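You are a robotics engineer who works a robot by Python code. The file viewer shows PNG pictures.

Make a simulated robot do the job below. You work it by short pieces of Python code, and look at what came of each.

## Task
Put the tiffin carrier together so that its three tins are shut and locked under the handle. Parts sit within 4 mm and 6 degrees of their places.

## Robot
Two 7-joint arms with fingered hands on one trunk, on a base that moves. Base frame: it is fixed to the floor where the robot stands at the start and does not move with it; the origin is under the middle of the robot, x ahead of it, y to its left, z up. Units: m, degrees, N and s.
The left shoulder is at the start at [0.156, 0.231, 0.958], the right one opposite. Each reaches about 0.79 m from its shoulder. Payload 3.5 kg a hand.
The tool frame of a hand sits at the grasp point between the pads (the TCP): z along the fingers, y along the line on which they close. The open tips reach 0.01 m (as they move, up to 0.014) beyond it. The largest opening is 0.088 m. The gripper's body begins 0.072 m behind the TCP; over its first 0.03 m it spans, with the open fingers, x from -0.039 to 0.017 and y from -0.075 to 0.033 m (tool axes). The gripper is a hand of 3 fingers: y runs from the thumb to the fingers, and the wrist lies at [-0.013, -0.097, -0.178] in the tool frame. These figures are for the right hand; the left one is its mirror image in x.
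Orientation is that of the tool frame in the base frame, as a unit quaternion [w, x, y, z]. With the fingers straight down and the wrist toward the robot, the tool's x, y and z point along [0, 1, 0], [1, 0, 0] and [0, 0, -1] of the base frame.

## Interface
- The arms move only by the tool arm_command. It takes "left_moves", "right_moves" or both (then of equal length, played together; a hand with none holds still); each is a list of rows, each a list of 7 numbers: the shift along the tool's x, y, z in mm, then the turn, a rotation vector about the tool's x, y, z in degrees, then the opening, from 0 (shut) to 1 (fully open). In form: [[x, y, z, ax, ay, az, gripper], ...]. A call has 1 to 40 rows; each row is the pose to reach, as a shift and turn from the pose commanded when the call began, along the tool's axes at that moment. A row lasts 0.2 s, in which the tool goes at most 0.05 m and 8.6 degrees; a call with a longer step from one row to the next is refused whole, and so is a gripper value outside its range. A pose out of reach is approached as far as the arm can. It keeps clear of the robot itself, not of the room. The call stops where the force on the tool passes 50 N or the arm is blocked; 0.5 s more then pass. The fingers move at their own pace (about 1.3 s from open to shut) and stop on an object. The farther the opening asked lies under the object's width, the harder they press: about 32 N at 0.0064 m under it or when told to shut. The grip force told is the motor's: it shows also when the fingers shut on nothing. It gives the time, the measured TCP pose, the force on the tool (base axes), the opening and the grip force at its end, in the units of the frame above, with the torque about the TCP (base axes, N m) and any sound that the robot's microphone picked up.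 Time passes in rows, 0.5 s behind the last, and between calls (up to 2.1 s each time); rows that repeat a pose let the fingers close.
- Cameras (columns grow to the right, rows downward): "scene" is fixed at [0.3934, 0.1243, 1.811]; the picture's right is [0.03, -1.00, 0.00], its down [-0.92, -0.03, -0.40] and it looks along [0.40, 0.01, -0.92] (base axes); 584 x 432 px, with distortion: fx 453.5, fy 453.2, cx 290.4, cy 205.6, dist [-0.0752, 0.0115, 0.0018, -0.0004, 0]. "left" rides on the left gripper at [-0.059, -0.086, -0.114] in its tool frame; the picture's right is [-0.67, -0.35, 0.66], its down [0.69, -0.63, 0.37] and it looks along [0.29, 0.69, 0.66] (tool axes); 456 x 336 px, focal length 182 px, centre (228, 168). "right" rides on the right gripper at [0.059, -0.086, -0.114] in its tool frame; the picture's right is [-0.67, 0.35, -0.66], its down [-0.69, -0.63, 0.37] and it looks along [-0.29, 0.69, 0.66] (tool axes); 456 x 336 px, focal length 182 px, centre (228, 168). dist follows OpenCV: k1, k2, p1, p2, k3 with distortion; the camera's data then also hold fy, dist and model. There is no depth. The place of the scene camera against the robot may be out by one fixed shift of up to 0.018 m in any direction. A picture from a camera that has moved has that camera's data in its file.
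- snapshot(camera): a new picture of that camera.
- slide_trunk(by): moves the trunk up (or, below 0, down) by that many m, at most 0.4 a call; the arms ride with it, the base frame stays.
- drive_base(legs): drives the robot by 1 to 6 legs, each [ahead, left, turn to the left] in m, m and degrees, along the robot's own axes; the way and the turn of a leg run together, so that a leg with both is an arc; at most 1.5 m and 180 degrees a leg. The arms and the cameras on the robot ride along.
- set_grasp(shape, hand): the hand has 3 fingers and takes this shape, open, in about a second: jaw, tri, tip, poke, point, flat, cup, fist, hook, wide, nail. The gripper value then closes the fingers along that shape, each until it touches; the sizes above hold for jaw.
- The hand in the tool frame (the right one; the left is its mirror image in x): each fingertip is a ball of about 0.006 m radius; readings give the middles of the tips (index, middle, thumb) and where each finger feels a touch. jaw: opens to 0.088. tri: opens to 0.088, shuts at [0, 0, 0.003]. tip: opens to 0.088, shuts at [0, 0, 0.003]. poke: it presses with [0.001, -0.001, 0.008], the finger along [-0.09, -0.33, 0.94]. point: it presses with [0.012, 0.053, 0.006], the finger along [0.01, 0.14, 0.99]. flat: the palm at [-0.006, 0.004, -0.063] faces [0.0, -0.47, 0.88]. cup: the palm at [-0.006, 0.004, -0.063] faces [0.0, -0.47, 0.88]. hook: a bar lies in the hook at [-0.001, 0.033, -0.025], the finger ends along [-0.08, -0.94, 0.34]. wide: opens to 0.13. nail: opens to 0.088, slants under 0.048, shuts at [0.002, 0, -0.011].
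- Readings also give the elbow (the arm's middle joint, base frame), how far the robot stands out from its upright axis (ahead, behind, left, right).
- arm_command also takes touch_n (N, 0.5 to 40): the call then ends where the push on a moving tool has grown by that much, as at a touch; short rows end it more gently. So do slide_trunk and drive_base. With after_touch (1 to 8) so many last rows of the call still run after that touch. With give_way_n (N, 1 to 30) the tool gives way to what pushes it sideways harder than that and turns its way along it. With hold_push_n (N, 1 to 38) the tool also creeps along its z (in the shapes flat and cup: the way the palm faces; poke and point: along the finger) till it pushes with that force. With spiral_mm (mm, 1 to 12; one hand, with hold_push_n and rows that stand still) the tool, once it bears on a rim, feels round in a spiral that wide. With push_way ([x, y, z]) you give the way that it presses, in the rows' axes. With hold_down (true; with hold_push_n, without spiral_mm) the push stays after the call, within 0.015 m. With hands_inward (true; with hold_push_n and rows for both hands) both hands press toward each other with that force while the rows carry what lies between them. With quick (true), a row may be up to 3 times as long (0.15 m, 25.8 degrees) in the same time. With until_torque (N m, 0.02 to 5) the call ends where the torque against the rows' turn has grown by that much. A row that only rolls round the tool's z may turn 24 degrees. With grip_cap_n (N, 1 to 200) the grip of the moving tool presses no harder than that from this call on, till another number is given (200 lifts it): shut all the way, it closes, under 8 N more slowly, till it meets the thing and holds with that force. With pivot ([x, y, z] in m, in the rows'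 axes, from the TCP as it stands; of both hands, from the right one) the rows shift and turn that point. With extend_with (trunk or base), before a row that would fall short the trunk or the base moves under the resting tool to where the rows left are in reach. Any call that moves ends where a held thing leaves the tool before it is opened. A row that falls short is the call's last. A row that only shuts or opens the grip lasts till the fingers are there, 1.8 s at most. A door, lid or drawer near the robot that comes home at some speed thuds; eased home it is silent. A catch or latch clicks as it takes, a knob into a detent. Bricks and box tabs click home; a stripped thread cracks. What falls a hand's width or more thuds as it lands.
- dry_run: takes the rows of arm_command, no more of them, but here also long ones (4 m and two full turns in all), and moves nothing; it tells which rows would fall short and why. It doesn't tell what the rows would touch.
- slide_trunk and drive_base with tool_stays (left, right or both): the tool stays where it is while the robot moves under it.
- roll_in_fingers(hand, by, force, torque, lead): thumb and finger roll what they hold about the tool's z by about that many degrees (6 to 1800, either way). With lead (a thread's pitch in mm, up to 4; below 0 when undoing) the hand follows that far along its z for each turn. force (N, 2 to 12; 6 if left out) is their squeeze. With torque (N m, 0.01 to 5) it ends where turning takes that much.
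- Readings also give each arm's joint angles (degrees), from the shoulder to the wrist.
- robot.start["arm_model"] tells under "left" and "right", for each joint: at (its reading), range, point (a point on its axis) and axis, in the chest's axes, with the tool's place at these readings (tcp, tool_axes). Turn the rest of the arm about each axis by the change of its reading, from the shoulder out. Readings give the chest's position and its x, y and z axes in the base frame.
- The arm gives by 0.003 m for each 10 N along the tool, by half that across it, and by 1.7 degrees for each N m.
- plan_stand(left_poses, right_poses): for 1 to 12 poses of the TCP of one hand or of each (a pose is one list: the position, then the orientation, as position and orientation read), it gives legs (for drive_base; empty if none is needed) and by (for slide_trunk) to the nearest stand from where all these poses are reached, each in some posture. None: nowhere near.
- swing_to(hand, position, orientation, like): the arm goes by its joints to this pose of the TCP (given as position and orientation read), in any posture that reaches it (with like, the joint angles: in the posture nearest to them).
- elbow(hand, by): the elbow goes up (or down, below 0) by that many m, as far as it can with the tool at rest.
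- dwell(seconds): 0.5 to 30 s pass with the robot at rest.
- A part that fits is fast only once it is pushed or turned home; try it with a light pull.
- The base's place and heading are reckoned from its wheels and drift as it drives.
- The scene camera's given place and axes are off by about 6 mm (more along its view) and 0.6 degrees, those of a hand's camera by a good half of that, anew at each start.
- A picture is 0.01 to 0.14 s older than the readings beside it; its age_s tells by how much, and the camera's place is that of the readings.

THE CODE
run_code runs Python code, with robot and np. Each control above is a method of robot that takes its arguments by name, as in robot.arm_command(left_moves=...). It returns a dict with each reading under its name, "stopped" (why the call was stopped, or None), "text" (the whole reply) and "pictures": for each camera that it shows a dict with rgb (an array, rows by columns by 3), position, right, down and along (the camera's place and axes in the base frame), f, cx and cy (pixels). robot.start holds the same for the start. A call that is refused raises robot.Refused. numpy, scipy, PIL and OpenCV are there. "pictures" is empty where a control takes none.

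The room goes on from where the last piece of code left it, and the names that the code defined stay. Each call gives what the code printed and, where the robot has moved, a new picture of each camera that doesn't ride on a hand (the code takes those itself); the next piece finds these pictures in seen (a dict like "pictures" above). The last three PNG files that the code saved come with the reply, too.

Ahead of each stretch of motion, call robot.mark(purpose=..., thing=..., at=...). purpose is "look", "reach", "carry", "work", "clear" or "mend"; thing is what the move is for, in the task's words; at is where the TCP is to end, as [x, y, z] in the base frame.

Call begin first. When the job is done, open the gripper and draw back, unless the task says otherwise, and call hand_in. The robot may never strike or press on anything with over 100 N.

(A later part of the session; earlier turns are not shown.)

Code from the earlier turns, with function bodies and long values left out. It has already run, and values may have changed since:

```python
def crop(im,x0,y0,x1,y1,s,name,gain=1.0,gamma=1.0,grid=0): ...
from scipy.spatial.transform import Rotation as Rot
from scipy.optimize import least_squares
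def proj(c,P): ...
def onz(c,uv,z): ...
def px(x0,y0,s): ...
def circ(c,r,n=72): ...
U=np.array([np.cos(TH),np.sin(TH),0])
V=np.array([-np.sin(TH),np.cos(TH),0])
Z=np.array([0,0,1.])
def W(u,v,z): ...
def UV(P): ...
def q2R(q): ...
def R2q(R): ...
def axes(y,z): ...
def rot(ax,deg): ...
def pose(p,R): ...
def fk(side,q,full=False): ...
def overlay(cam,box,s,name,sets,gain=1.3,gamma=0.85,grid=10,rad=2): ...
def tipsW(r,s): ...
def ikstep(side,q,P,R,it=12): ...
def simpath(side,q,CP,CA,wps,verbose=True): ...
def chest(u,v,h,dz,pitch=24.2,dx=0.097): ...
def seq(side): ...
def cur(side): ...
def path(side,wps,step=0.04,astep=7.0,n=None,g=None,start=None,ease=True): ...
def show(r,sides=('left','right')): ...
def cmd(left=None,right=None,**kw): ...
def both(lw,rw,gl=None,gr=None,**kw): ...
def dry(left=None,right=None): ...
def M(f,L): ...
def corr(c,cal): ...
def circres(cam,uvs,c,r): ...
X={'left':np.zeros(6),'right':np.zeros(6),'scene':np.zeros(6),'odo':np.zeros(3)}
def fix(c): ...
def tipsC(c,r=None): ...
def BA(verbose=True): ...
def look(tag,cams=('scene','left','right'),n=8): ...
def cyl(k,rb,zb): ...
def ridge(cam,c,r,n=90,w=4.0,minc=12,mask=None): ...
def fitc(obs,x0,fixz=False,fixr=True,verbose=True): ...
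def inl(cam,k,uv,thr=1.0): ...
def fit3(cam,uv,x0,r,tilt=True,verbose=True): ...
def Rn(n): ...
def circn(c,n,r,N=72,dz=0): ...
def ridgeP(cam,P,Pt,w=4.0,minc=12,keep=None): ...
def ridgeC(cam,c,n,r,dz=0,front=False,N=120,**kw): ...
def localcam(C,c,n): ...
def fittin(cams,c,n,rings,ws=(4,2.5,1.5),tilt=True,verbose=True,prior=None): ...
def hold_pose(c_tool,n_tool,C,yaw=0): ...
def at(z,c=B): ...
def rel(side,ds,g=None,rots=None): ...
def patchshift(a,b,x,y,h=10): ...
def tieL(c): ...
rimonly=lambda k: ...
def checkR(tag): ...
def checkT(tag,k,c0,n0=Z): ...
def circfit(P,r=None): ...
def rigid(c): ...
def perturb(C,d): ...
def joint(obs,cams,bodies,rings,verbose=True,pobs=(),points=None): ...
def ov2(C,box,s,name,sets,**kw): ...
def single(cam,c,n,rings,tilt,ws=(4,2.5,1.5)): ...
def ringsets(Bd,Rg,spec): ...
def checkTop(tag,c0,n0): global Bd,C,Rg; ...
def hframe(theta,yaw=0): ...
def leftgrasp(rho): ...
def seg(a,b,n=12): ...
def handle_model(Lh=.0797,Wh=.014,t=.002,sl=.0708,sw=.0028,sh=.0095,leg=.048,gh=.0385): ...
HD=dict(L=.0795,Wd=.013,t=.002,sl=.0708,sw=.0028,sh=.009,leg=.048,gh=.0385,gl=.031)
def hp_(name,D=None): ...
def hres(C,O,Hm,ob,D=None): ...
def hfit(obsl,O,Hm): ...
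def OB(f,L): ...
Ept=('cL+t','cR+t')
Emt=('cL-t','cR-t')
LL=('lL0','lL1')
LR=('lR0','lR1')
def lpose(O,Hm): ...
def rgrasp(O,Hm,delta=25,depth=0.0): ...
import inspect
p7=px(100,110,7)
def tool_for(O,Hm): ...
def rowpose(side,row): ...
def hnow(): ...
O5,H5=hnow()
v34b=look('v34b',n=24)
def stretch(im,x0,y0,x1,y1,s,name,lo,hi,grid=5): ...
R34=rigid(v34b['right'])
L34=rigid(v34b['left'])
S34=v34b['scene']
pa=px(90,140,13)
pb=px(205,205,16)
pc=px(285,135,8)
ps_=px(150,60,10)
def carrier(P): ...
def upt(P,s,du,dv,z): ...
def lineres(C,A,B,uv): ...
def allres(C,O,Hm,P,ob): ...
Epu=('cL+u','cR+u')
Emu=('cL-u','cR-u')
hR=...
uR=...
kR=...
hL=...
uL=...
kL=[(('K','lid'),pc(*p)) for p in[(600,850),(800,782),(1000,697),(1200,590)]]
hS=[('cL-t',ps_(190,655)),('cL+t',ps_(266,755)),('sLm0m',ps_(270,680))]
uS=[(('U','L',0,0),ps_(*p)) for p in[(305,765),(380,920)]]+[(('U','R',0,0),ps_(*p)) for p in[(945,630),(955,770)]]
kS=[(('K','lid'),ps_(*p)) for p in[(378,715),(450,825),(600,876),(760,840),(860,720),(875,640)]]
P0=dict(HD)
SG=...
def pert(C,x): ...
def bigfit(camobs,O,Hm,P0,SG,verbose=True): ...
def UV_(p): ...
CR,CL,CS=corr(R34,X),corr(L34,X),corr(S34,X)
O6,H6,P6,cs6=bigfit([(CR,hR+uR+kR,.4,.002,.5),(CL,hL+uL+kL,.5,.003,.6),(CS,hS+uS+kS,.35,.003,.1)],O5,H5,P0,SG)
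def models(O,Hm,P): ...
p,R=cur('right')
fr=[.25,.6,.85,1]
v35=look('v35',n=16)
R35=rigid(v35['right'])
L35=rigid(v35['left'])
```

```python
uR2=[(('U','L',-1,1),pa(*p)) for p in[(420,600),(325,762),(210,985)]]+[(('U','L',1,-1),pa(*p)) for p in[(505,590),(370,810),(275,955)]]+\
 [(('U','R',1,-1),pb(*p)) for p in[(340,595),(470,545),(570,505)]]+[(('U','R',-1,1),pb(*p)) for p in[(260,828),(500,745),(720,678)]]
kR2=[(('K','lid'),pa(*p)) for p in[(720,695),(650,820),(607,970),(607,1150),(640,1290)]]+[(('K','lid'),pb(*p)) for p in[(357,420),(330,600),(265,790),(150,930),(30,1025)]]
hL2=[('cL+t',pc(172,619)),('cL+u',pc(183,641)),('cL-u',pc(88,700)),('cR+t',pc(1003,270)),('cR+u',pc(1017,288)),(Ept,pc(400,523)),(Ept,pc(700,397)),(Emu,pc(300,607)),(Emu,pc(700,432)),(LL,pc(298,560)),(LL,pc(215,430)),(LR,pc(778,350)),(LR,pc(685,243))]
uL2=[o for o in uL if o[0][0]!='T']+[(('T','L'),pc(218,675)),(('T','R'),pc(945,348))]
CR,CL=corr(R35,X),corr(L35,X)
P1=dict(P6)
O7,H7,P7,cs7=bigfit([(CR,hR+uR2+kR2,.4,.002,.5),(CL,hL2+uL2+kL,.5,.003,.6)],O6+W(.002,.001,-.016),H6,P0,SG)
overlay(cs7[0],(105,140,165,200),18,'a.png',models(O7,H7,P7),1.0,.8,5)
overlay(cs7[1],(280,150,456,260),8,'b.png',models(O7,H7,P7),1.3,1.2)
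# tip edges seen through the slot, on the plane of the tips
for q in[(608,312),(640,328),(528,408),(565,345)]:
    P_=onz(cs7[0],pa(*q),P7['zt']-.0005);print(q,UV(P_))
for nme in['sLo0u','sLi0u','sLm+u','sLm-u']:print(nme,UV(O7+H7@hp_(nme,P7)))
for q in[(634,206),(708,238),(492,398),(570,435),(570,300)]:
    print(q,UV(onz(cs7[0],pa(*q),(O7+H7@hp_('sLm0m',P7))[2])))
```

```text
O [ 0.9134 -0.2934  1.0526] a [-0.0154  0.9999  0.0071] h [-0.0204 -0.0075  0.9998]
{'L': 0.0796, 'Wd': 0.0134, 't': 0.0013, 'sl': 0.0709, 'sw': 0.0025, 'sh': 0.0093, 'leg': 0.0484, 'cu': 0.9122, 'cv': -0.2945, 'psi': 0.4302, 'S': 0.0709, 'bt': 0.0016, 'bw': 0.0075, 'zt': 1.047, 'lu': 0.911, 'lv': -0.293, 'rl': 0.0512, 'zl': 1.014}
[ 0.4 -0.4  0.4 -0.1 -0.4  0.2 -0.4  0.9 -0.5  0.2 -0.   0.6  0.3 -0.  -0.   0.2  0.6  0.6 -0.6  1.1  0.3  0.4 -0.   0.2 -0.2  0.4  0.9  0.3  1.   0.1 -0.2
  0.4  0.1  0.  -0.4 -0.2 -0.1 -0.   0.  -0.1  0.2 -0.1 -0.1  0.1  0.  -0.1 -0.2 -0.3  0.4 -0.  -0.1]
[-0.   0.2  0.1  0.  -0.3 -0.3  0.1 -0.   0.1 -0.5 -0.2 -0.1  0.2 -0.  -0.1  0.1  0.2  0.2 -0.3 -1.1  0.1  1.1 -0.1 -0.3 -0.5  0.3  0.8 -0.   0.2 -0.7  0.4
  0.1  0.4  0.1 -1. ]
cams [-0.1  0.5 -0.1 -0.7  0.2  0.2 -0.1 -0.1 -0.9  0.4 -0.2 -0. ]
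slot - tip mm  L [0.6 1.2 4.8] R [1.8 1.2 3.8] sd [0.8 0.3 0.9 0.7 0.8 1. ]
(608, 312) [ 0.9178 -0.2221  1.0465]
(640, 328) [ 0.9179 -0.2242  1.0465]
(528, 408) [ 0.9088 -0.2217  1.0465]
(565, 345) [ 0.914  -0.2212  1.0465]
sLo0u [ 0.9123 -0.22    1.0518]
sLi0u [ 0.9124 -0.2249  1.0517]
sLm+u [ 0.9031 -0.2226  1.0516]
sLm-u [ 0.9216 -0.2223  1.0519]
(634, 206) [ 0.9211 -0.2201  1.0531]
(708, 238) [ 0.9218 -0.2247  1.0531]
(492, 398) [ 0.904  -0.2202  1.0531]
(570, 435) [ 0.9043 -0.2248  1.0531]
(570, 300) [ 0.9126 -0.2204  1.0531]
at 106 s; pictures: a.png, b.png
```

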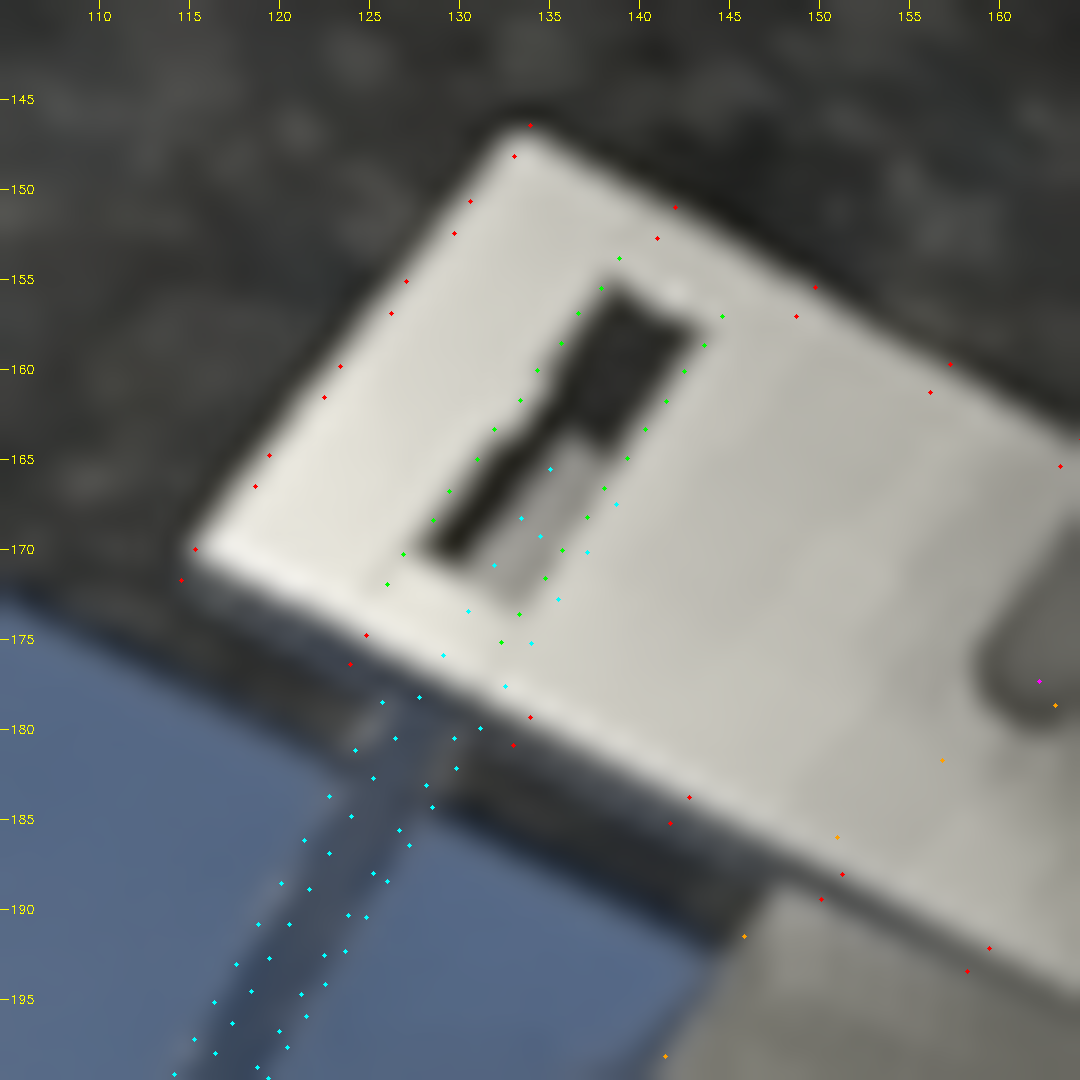

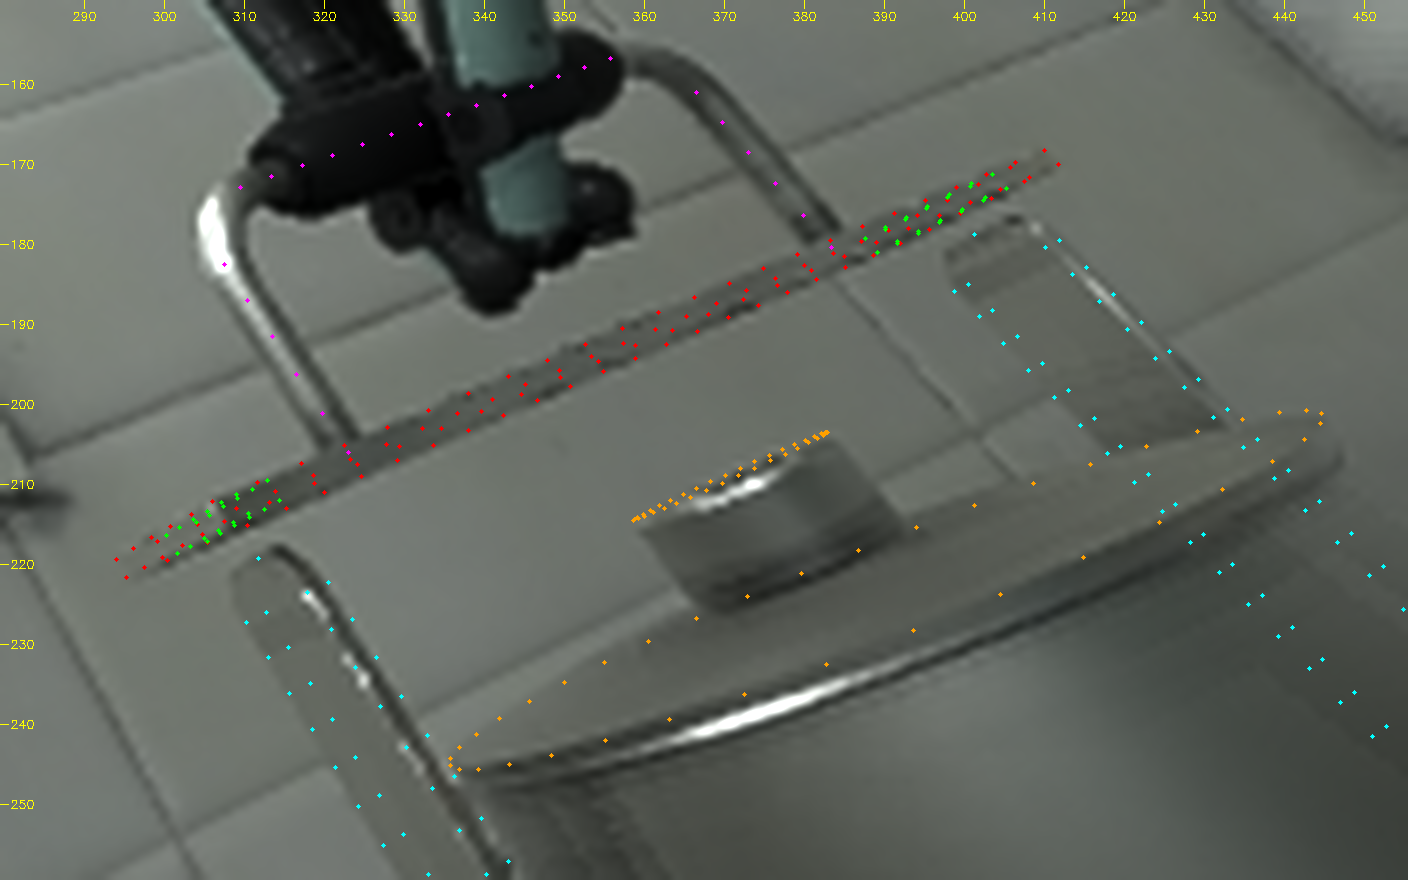

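```python
p,R=cur('right')
robot.mark(purpose='carry',thing='handle',at=[float(x) for x in p+W(-.001,-.001,-.021)])
zs=[-1,-2,-3.5,-5,-6.5,-8,-10,-12,-14,-16,-18,-19.5,-21]
fr=[.6,1]+[1]*(len(zs)-2)
cmd(right=rel('right',[(-1.0*f,-.9*f,z) for f,z in zip(fr,zs)],rots=[(-.3*f,.5*f,-.4*f) for f in fr]),touch_n=3.5)
v36=look('v36',n=16);R36=rigid(v36['right']);L36=rigid(v36['left']);S36=v36['scene']
crop(R36['rgb'],90,130,170,220,13,'a.png',1.0,1.0,5)
crop(R36['rgb'],215,205,295,270,16,'b.png',1.4,1.0,5)
stretch(L36['rgb'],285,135,456,280,8,'c.png',50,170,10)
```

```text
t 109.7 stopped: stopped in row 13 (right hand): the force on the tool changed by as much as was asked; the commanded pose now lies on the row's line, as far along as the tool got
right uvz [ 0.9103 -0.2943  1.0548] y [ 0.975  -0.2004  0.0957] z [ 0.1147  0.0851 -0.9898] F [0.2 0.5 0.4] T [ 0.02  0.05 -0.01] gap 0.0 grip 32.1
    q [110.1, 55.8, -78.4, 101.9, -143.1, 95.0, -120.8] elbow [ 0.66 -0.56  1.22] tips [[0.0052, 0.0004, 0.0028], [-0.0091, -0.005, -0.0006], [-0.0002, -0.0015, -0.0009]]
  >> right_touch: [[0.0056, 0.0071, -0.0174], -, [0.002, -0.0072, -0.0185]]
  >> right joints allow a turn about the tool's z of: [120.0, -50.0]
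  >> stopped in row 13 (right hand): the force on the tool changed by as much as was asked; the commanded pose now lies on the row's line, as far along as the tool got
at 110 s; pictures: scene, a.png, b.png, c.png
```

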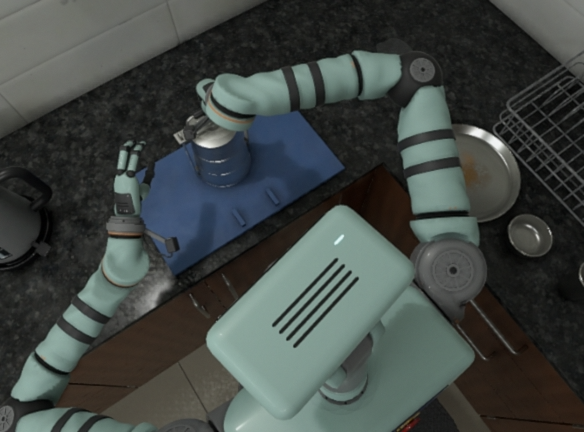

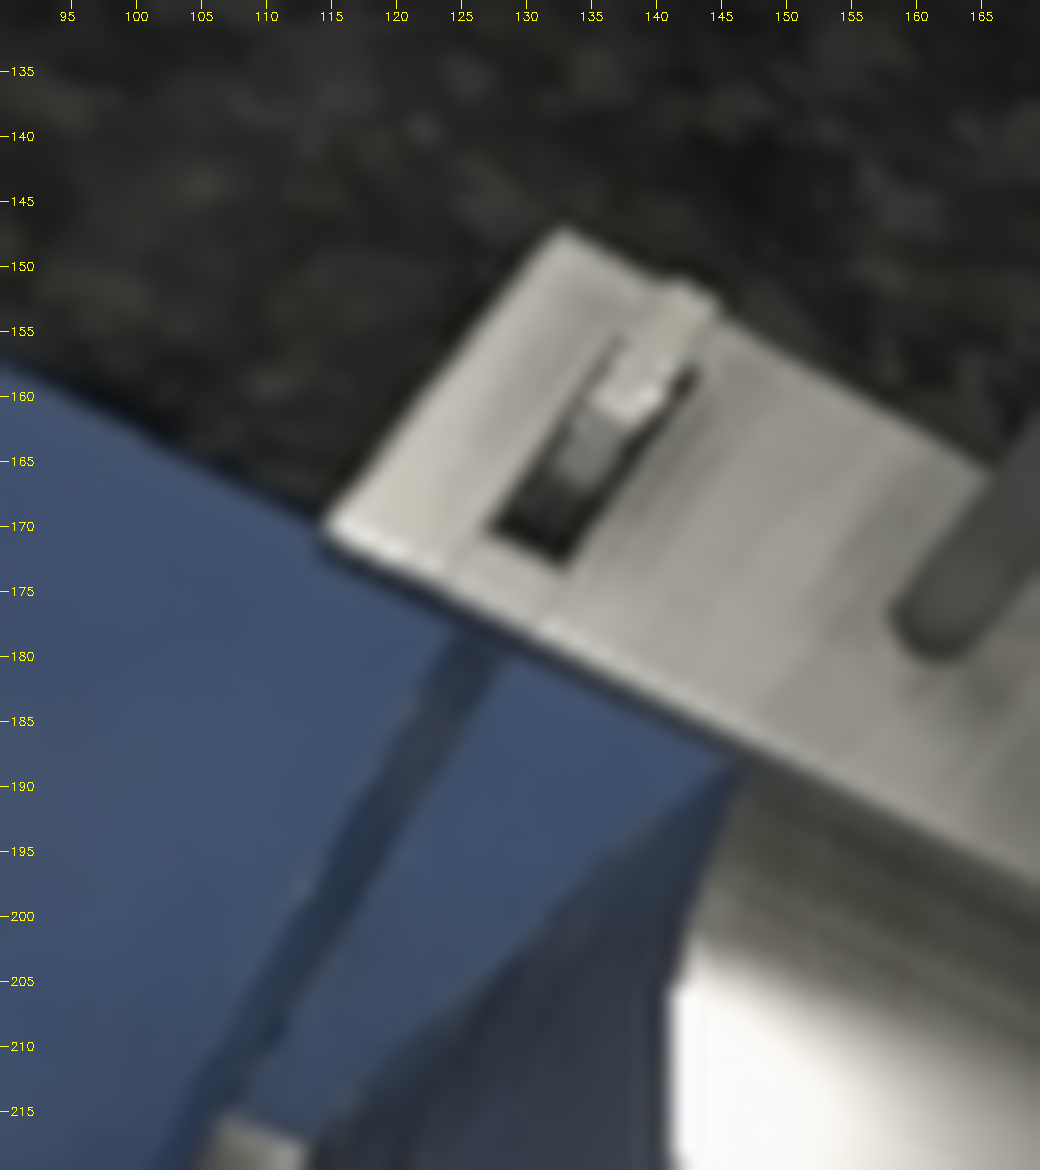

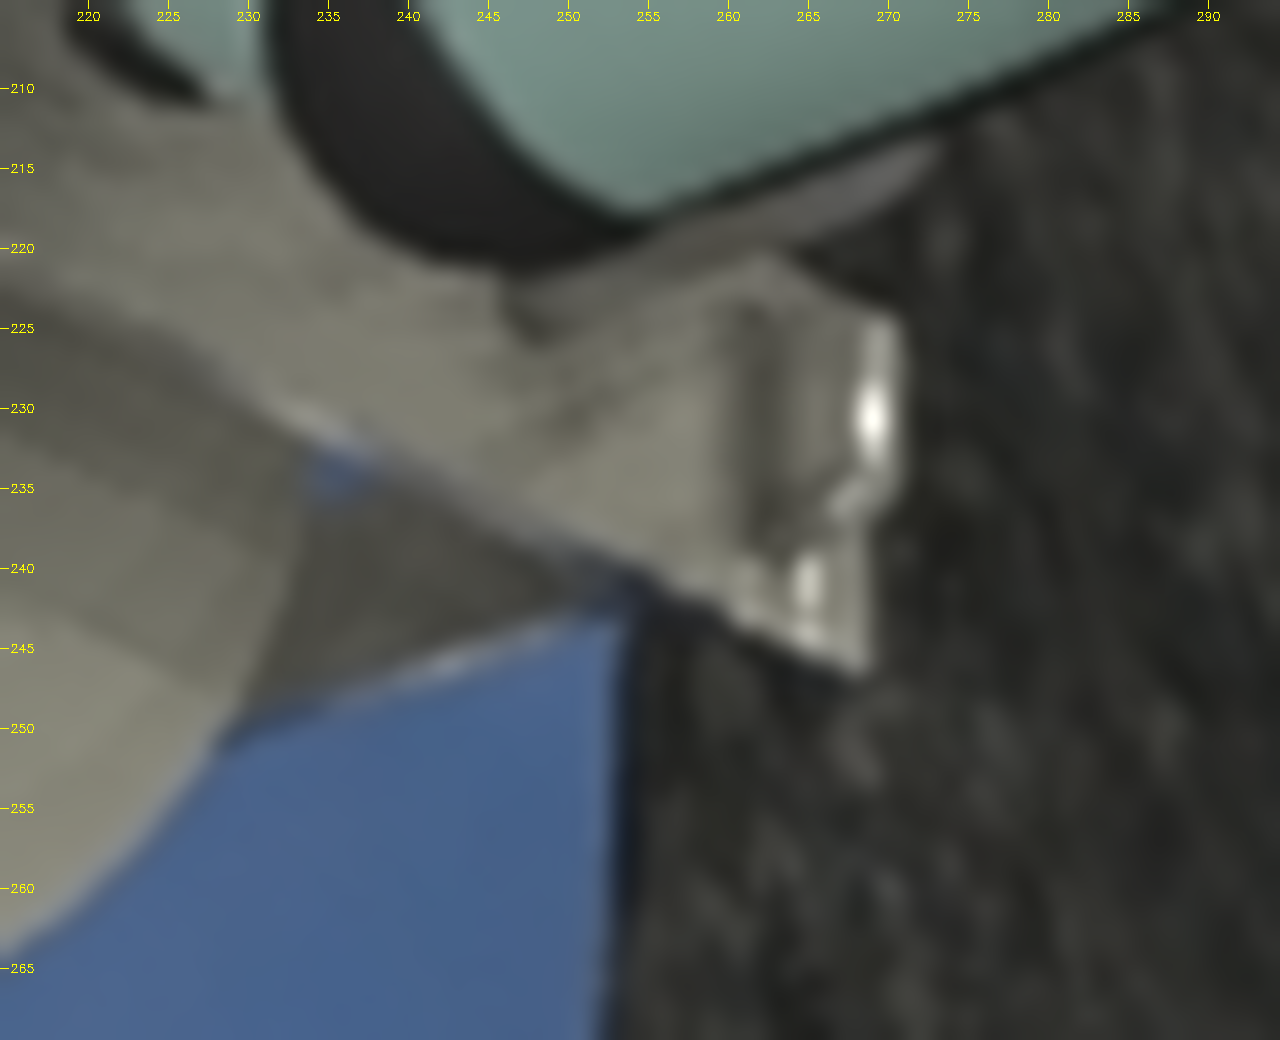

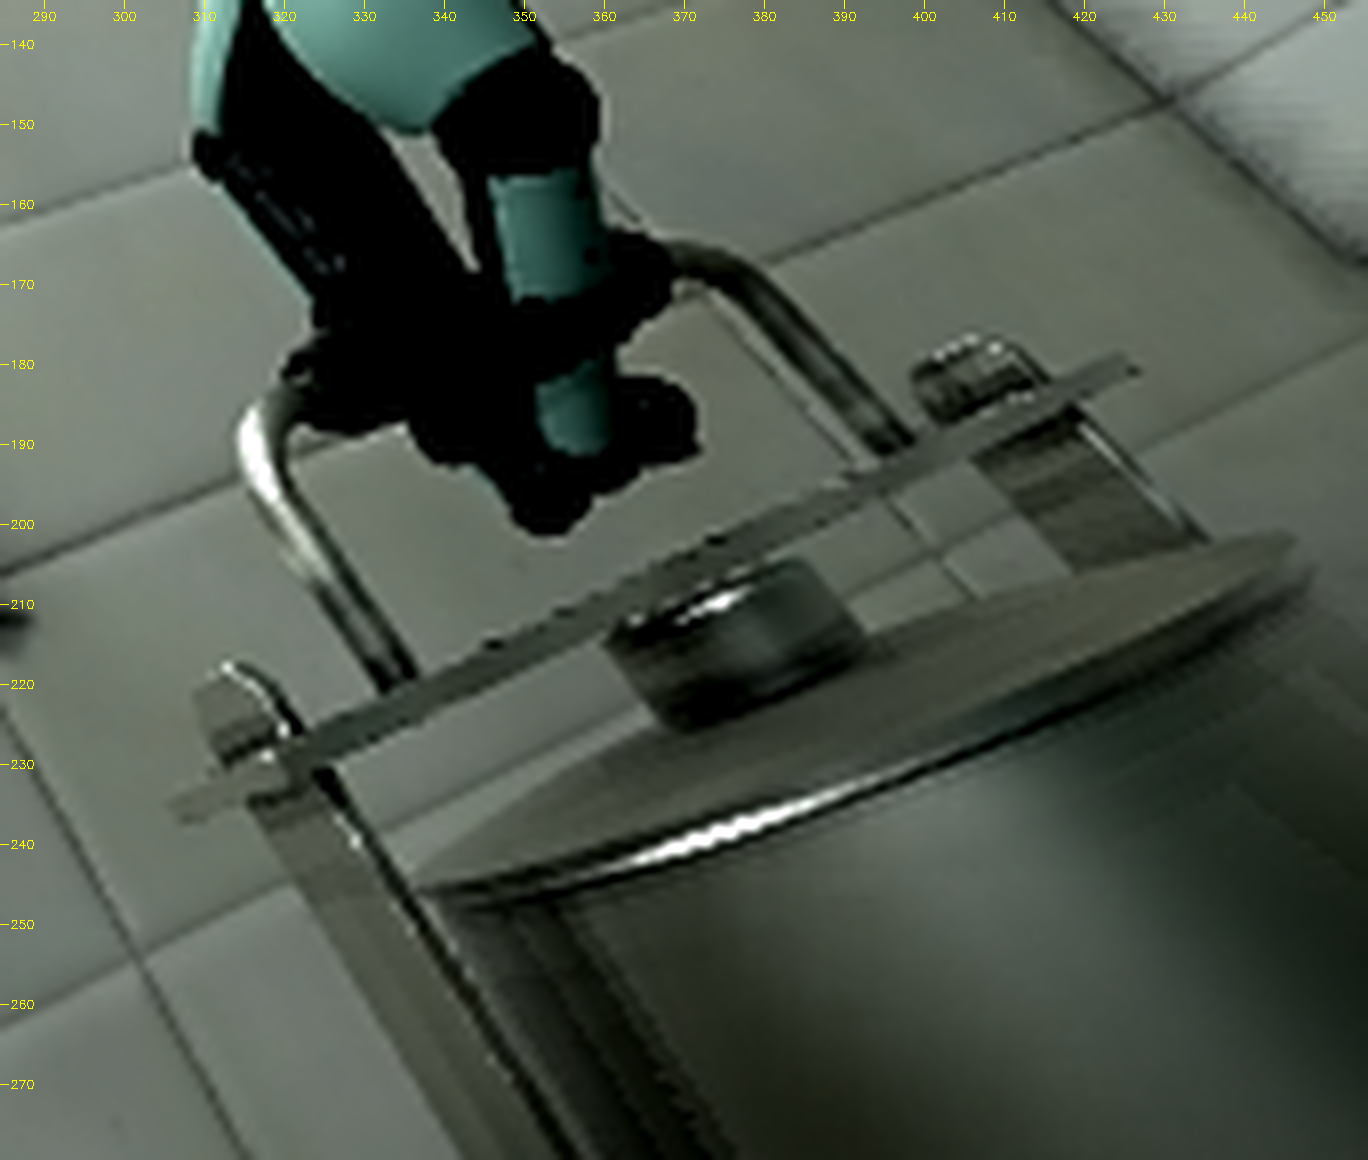

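```python
p,R=cur('right')
robot.mark(purpose='work',thing='handle',at=[float(x) for x in p+W(0,0,-.002)])
r=cmd(right=rel('right',[(0,0,-1.0*i) for i in range(1,11)]),touch_n=18)
print([k for k in r if 'sound' in k.lower() or 'hear' in k.lower()])
v37=look('v37',n=16);R37=rigid(v37['right']);L37=rigid(v37['left']);S37=v37['scene']
crop(R37['rgb'],90,120,300,290,6,'a.png',1.2,0.9,10)
stretch(L37['rgb'],285,135,456,280,8,'c.png',50,170,10)
```

```text
t 112.0 stopped: None
right uvz [ 0.9116 -0.2941  1.0457] y [ 0.975  -0.2004  0.0957] z [ 0.1147  0.0851 -0.9898] F [ 2.4 -0.6  1.9] T [-0.    0.03 -0.01] gap 0.0 grip 31.7
    q [109.2, 55.5, -78.8, 102.3, -143.9, 94.3, -119.8] elbow [ 0.67 -0.57  1.21] tips [[0.005, 0.0001, 0.003], [-0.0091, -0.005, -0.0006], [-0.0001, -0.0002, -0.0015]]
  >> right_touch: [[0.0055, 0.0065, -0.0265], -, [0.0023, -0.0086, -0.026]]
  >> right joints allow a turn about the tool's z of: [120.0, -50.0]
  >> heard: snap
['heard']
at 112 s; pictures: scene, a.png, c.png
```

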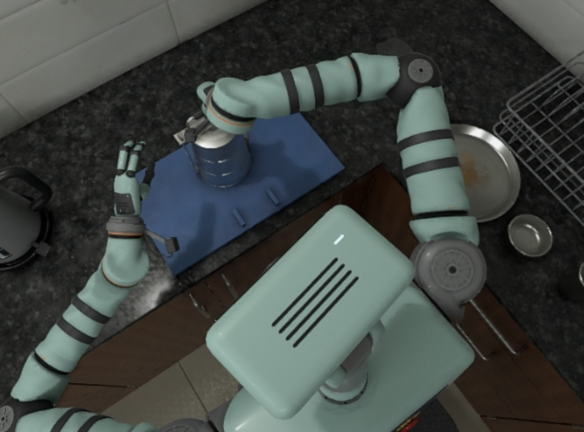

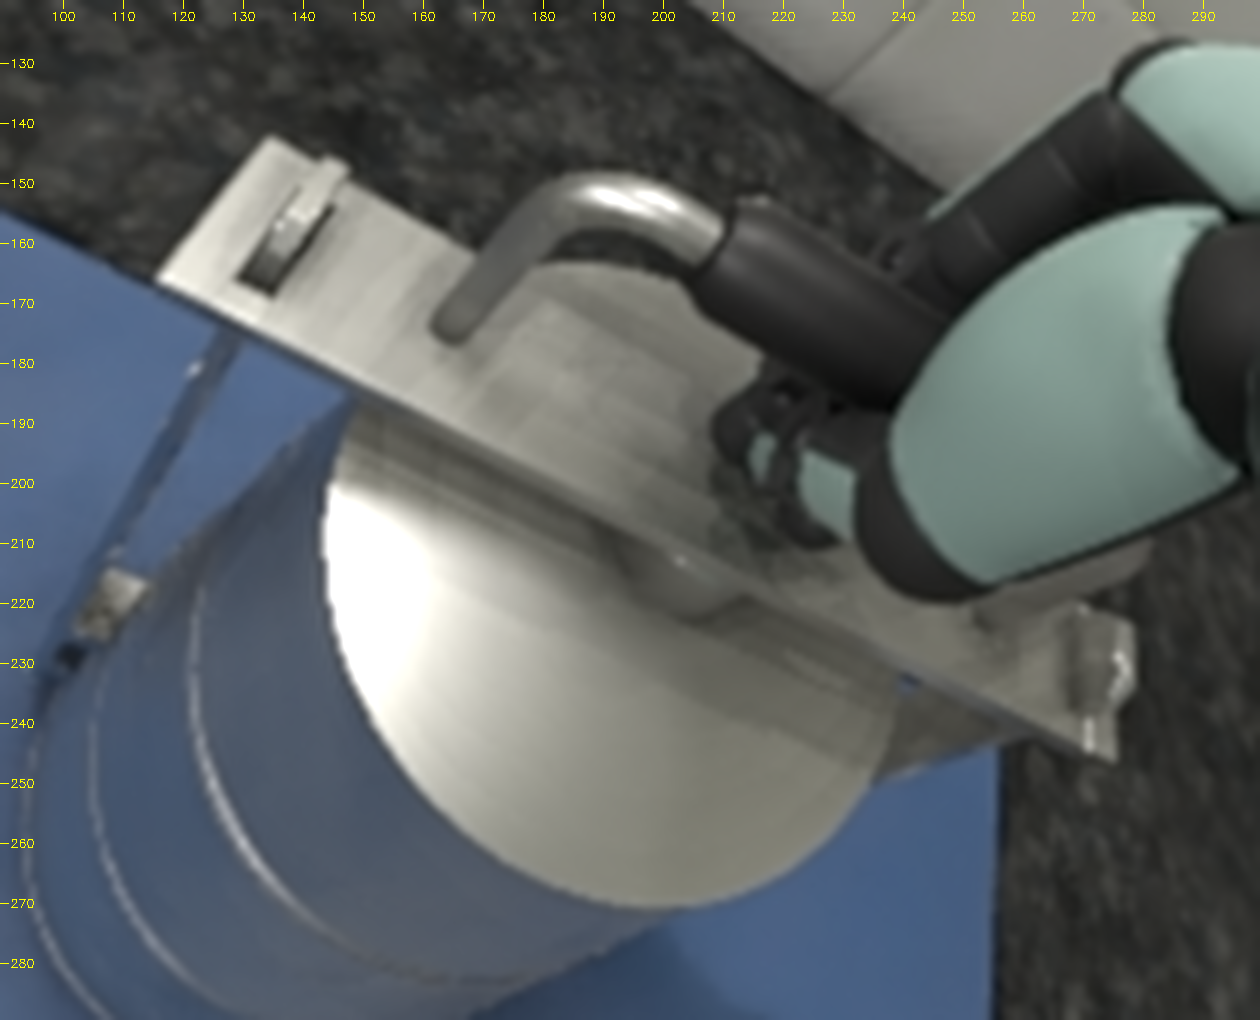

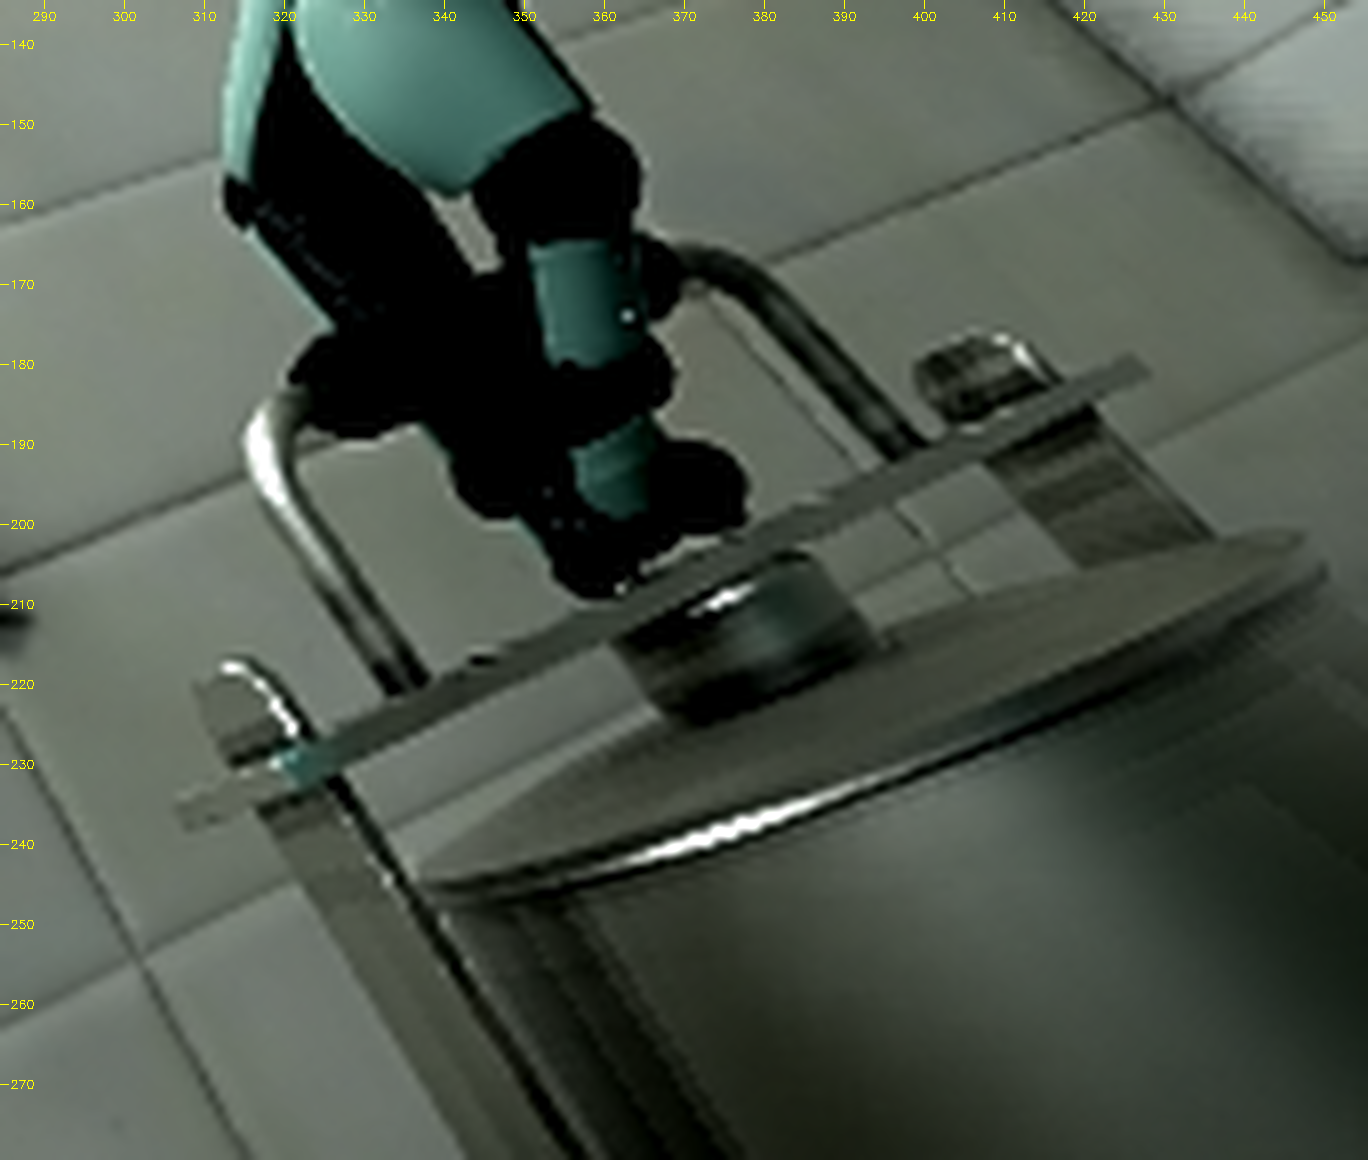

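```python
p,R=cur('right')
robot.mark(purpose='work',thing='handle',at=[float(x) for x in p+W(0,0,.007)])
rows=rel('right',[(-.15*i,0,1.2*i) for i in range(1,7)]);rows+=[rows[-1]]*2
r=cmd(right=rows,touch_n=10)
v38=look('v38',n=16);R38=rigid(v38['right']);L38=rigid(v38['left']);S38=v38['scene']
crop(R38['rgb'],90,120,300,290,6,'a.png',1.2,0.9,10)
stretch(L38['rgb'],285,135,456,280,8,'c.png',50,170,10)
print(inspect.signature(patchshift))
```

```text
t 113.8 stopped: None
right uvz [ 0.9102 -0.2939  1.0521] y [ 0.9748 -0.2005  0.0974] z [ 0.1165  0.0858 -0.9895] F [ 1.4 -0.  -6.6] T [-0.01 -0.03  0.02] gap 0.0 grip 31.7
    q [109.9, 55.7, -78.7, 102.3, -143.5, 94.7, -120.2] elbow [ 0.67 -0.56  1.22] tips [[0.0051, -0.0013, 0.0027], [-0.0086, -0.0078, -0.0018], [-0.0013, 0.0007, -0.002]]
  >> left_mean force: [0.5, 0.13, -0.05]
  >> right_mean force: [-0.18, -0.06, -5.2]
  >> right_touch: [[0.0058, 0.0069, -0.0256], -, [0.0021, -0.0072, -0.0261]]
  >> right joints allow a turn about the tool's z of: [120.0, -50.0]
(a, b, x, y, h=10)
at 114 s; pictures: scene, a.png, c.png
```

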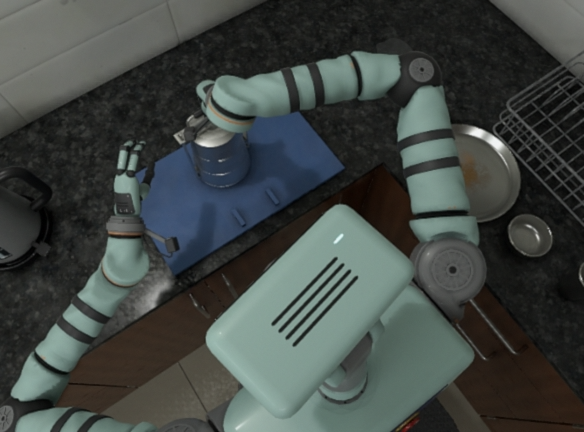

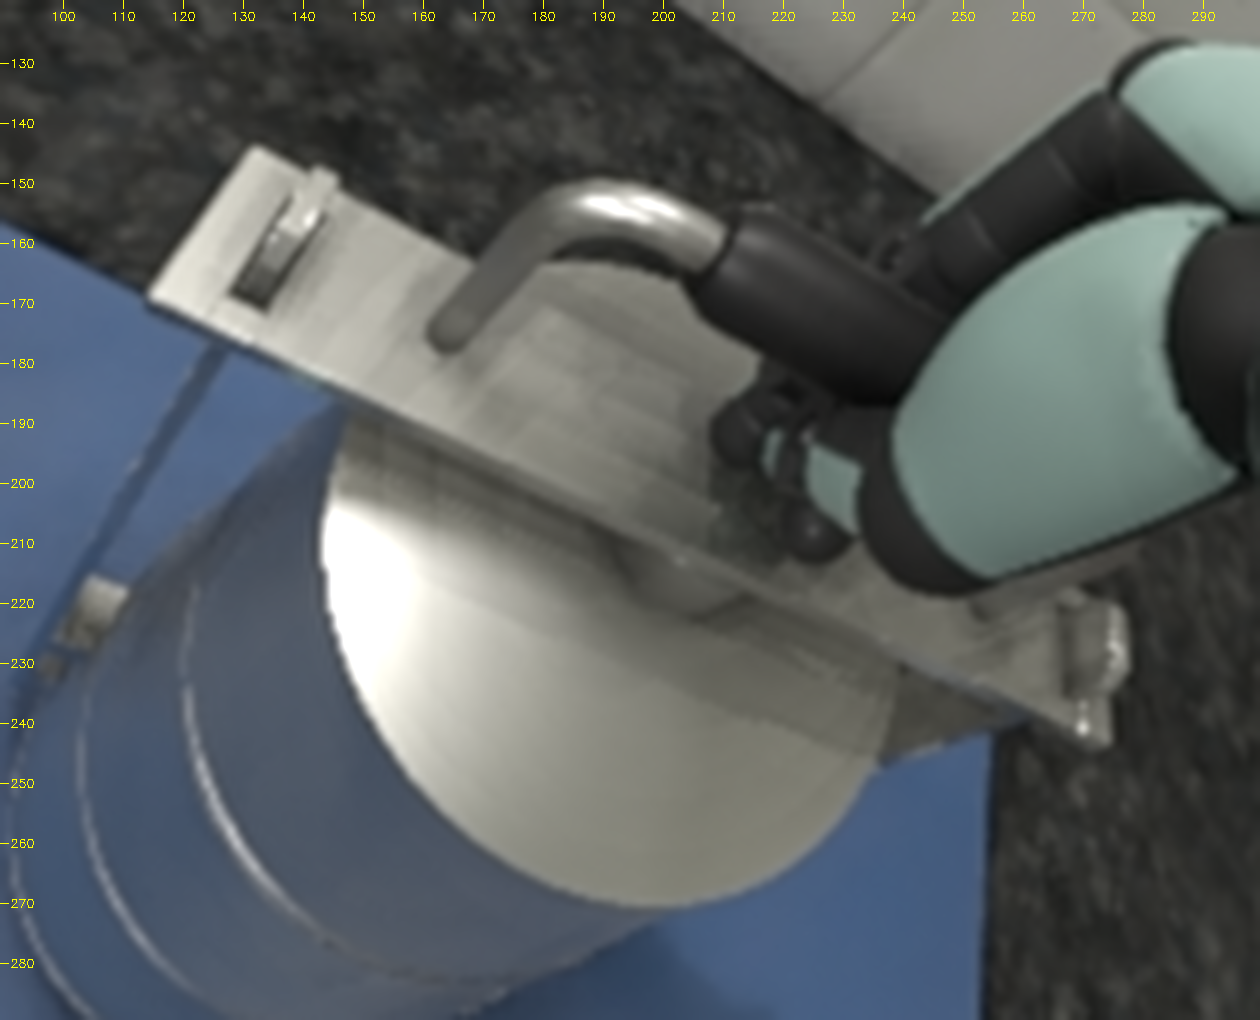

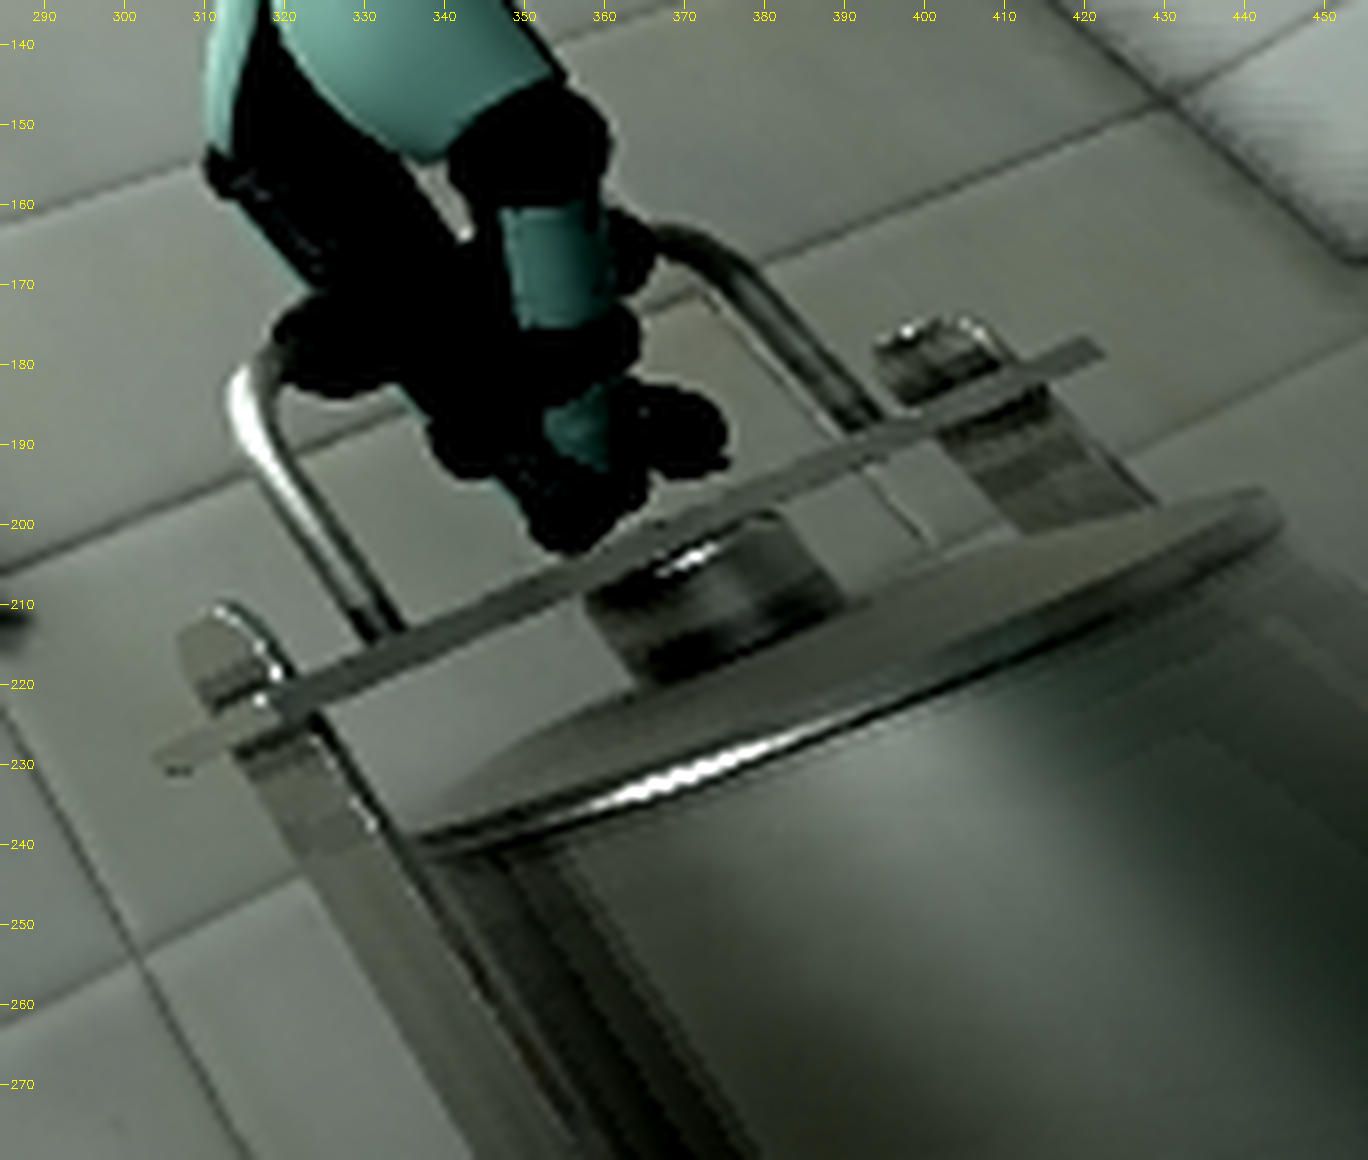

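```python
p,R=cur('right')
robot.mark(purpose='carry',thing='tiffin carrier',at=[float(x) for x in p+W(0,0,-.007)])
rows=rel('right',[(0,0,-z) for z in(1.5,3.2,4.8,6,6.8)]);rows+=[rows[-1]]
r=cmd(right=rows)
v39=look('v39',n=8);L39=rigid(v39['left'])
stretch(L39['rgb'],285,135,456,280,8,'c.png',50,170,10)
```

```text
t 115.1 stopped: None
right uvz [ 0.9119 -0.2934  1.0451] y [ 0.9747 -0.2005  0.0985] z [ 0.1172  0.084  -0.9895] F [ 0.7  0.5 -0.5] T [-0.02 -0.03  0.01] gap 0.0 grip 32.2
    q [109.2, 55.6, -79.0, 102.5, -144.0, 94.2, -119.6] elbow [ 0.67 -0.56  1.21] tips [[0.0052, 0.0001, 0.0034], [-0.0086, -0.0078, -0.0018], [-0.0008, 0.0017, -0.002]]
  >> right_touch: [[0.0065, 0.0071, -0.0261], -, [0.0022, -0.0072, -0.0252]]
  >> right joints allow a turn about the tool's z of: [120.0, -50.0]
at 115 s; pictures: scene, c.png
```

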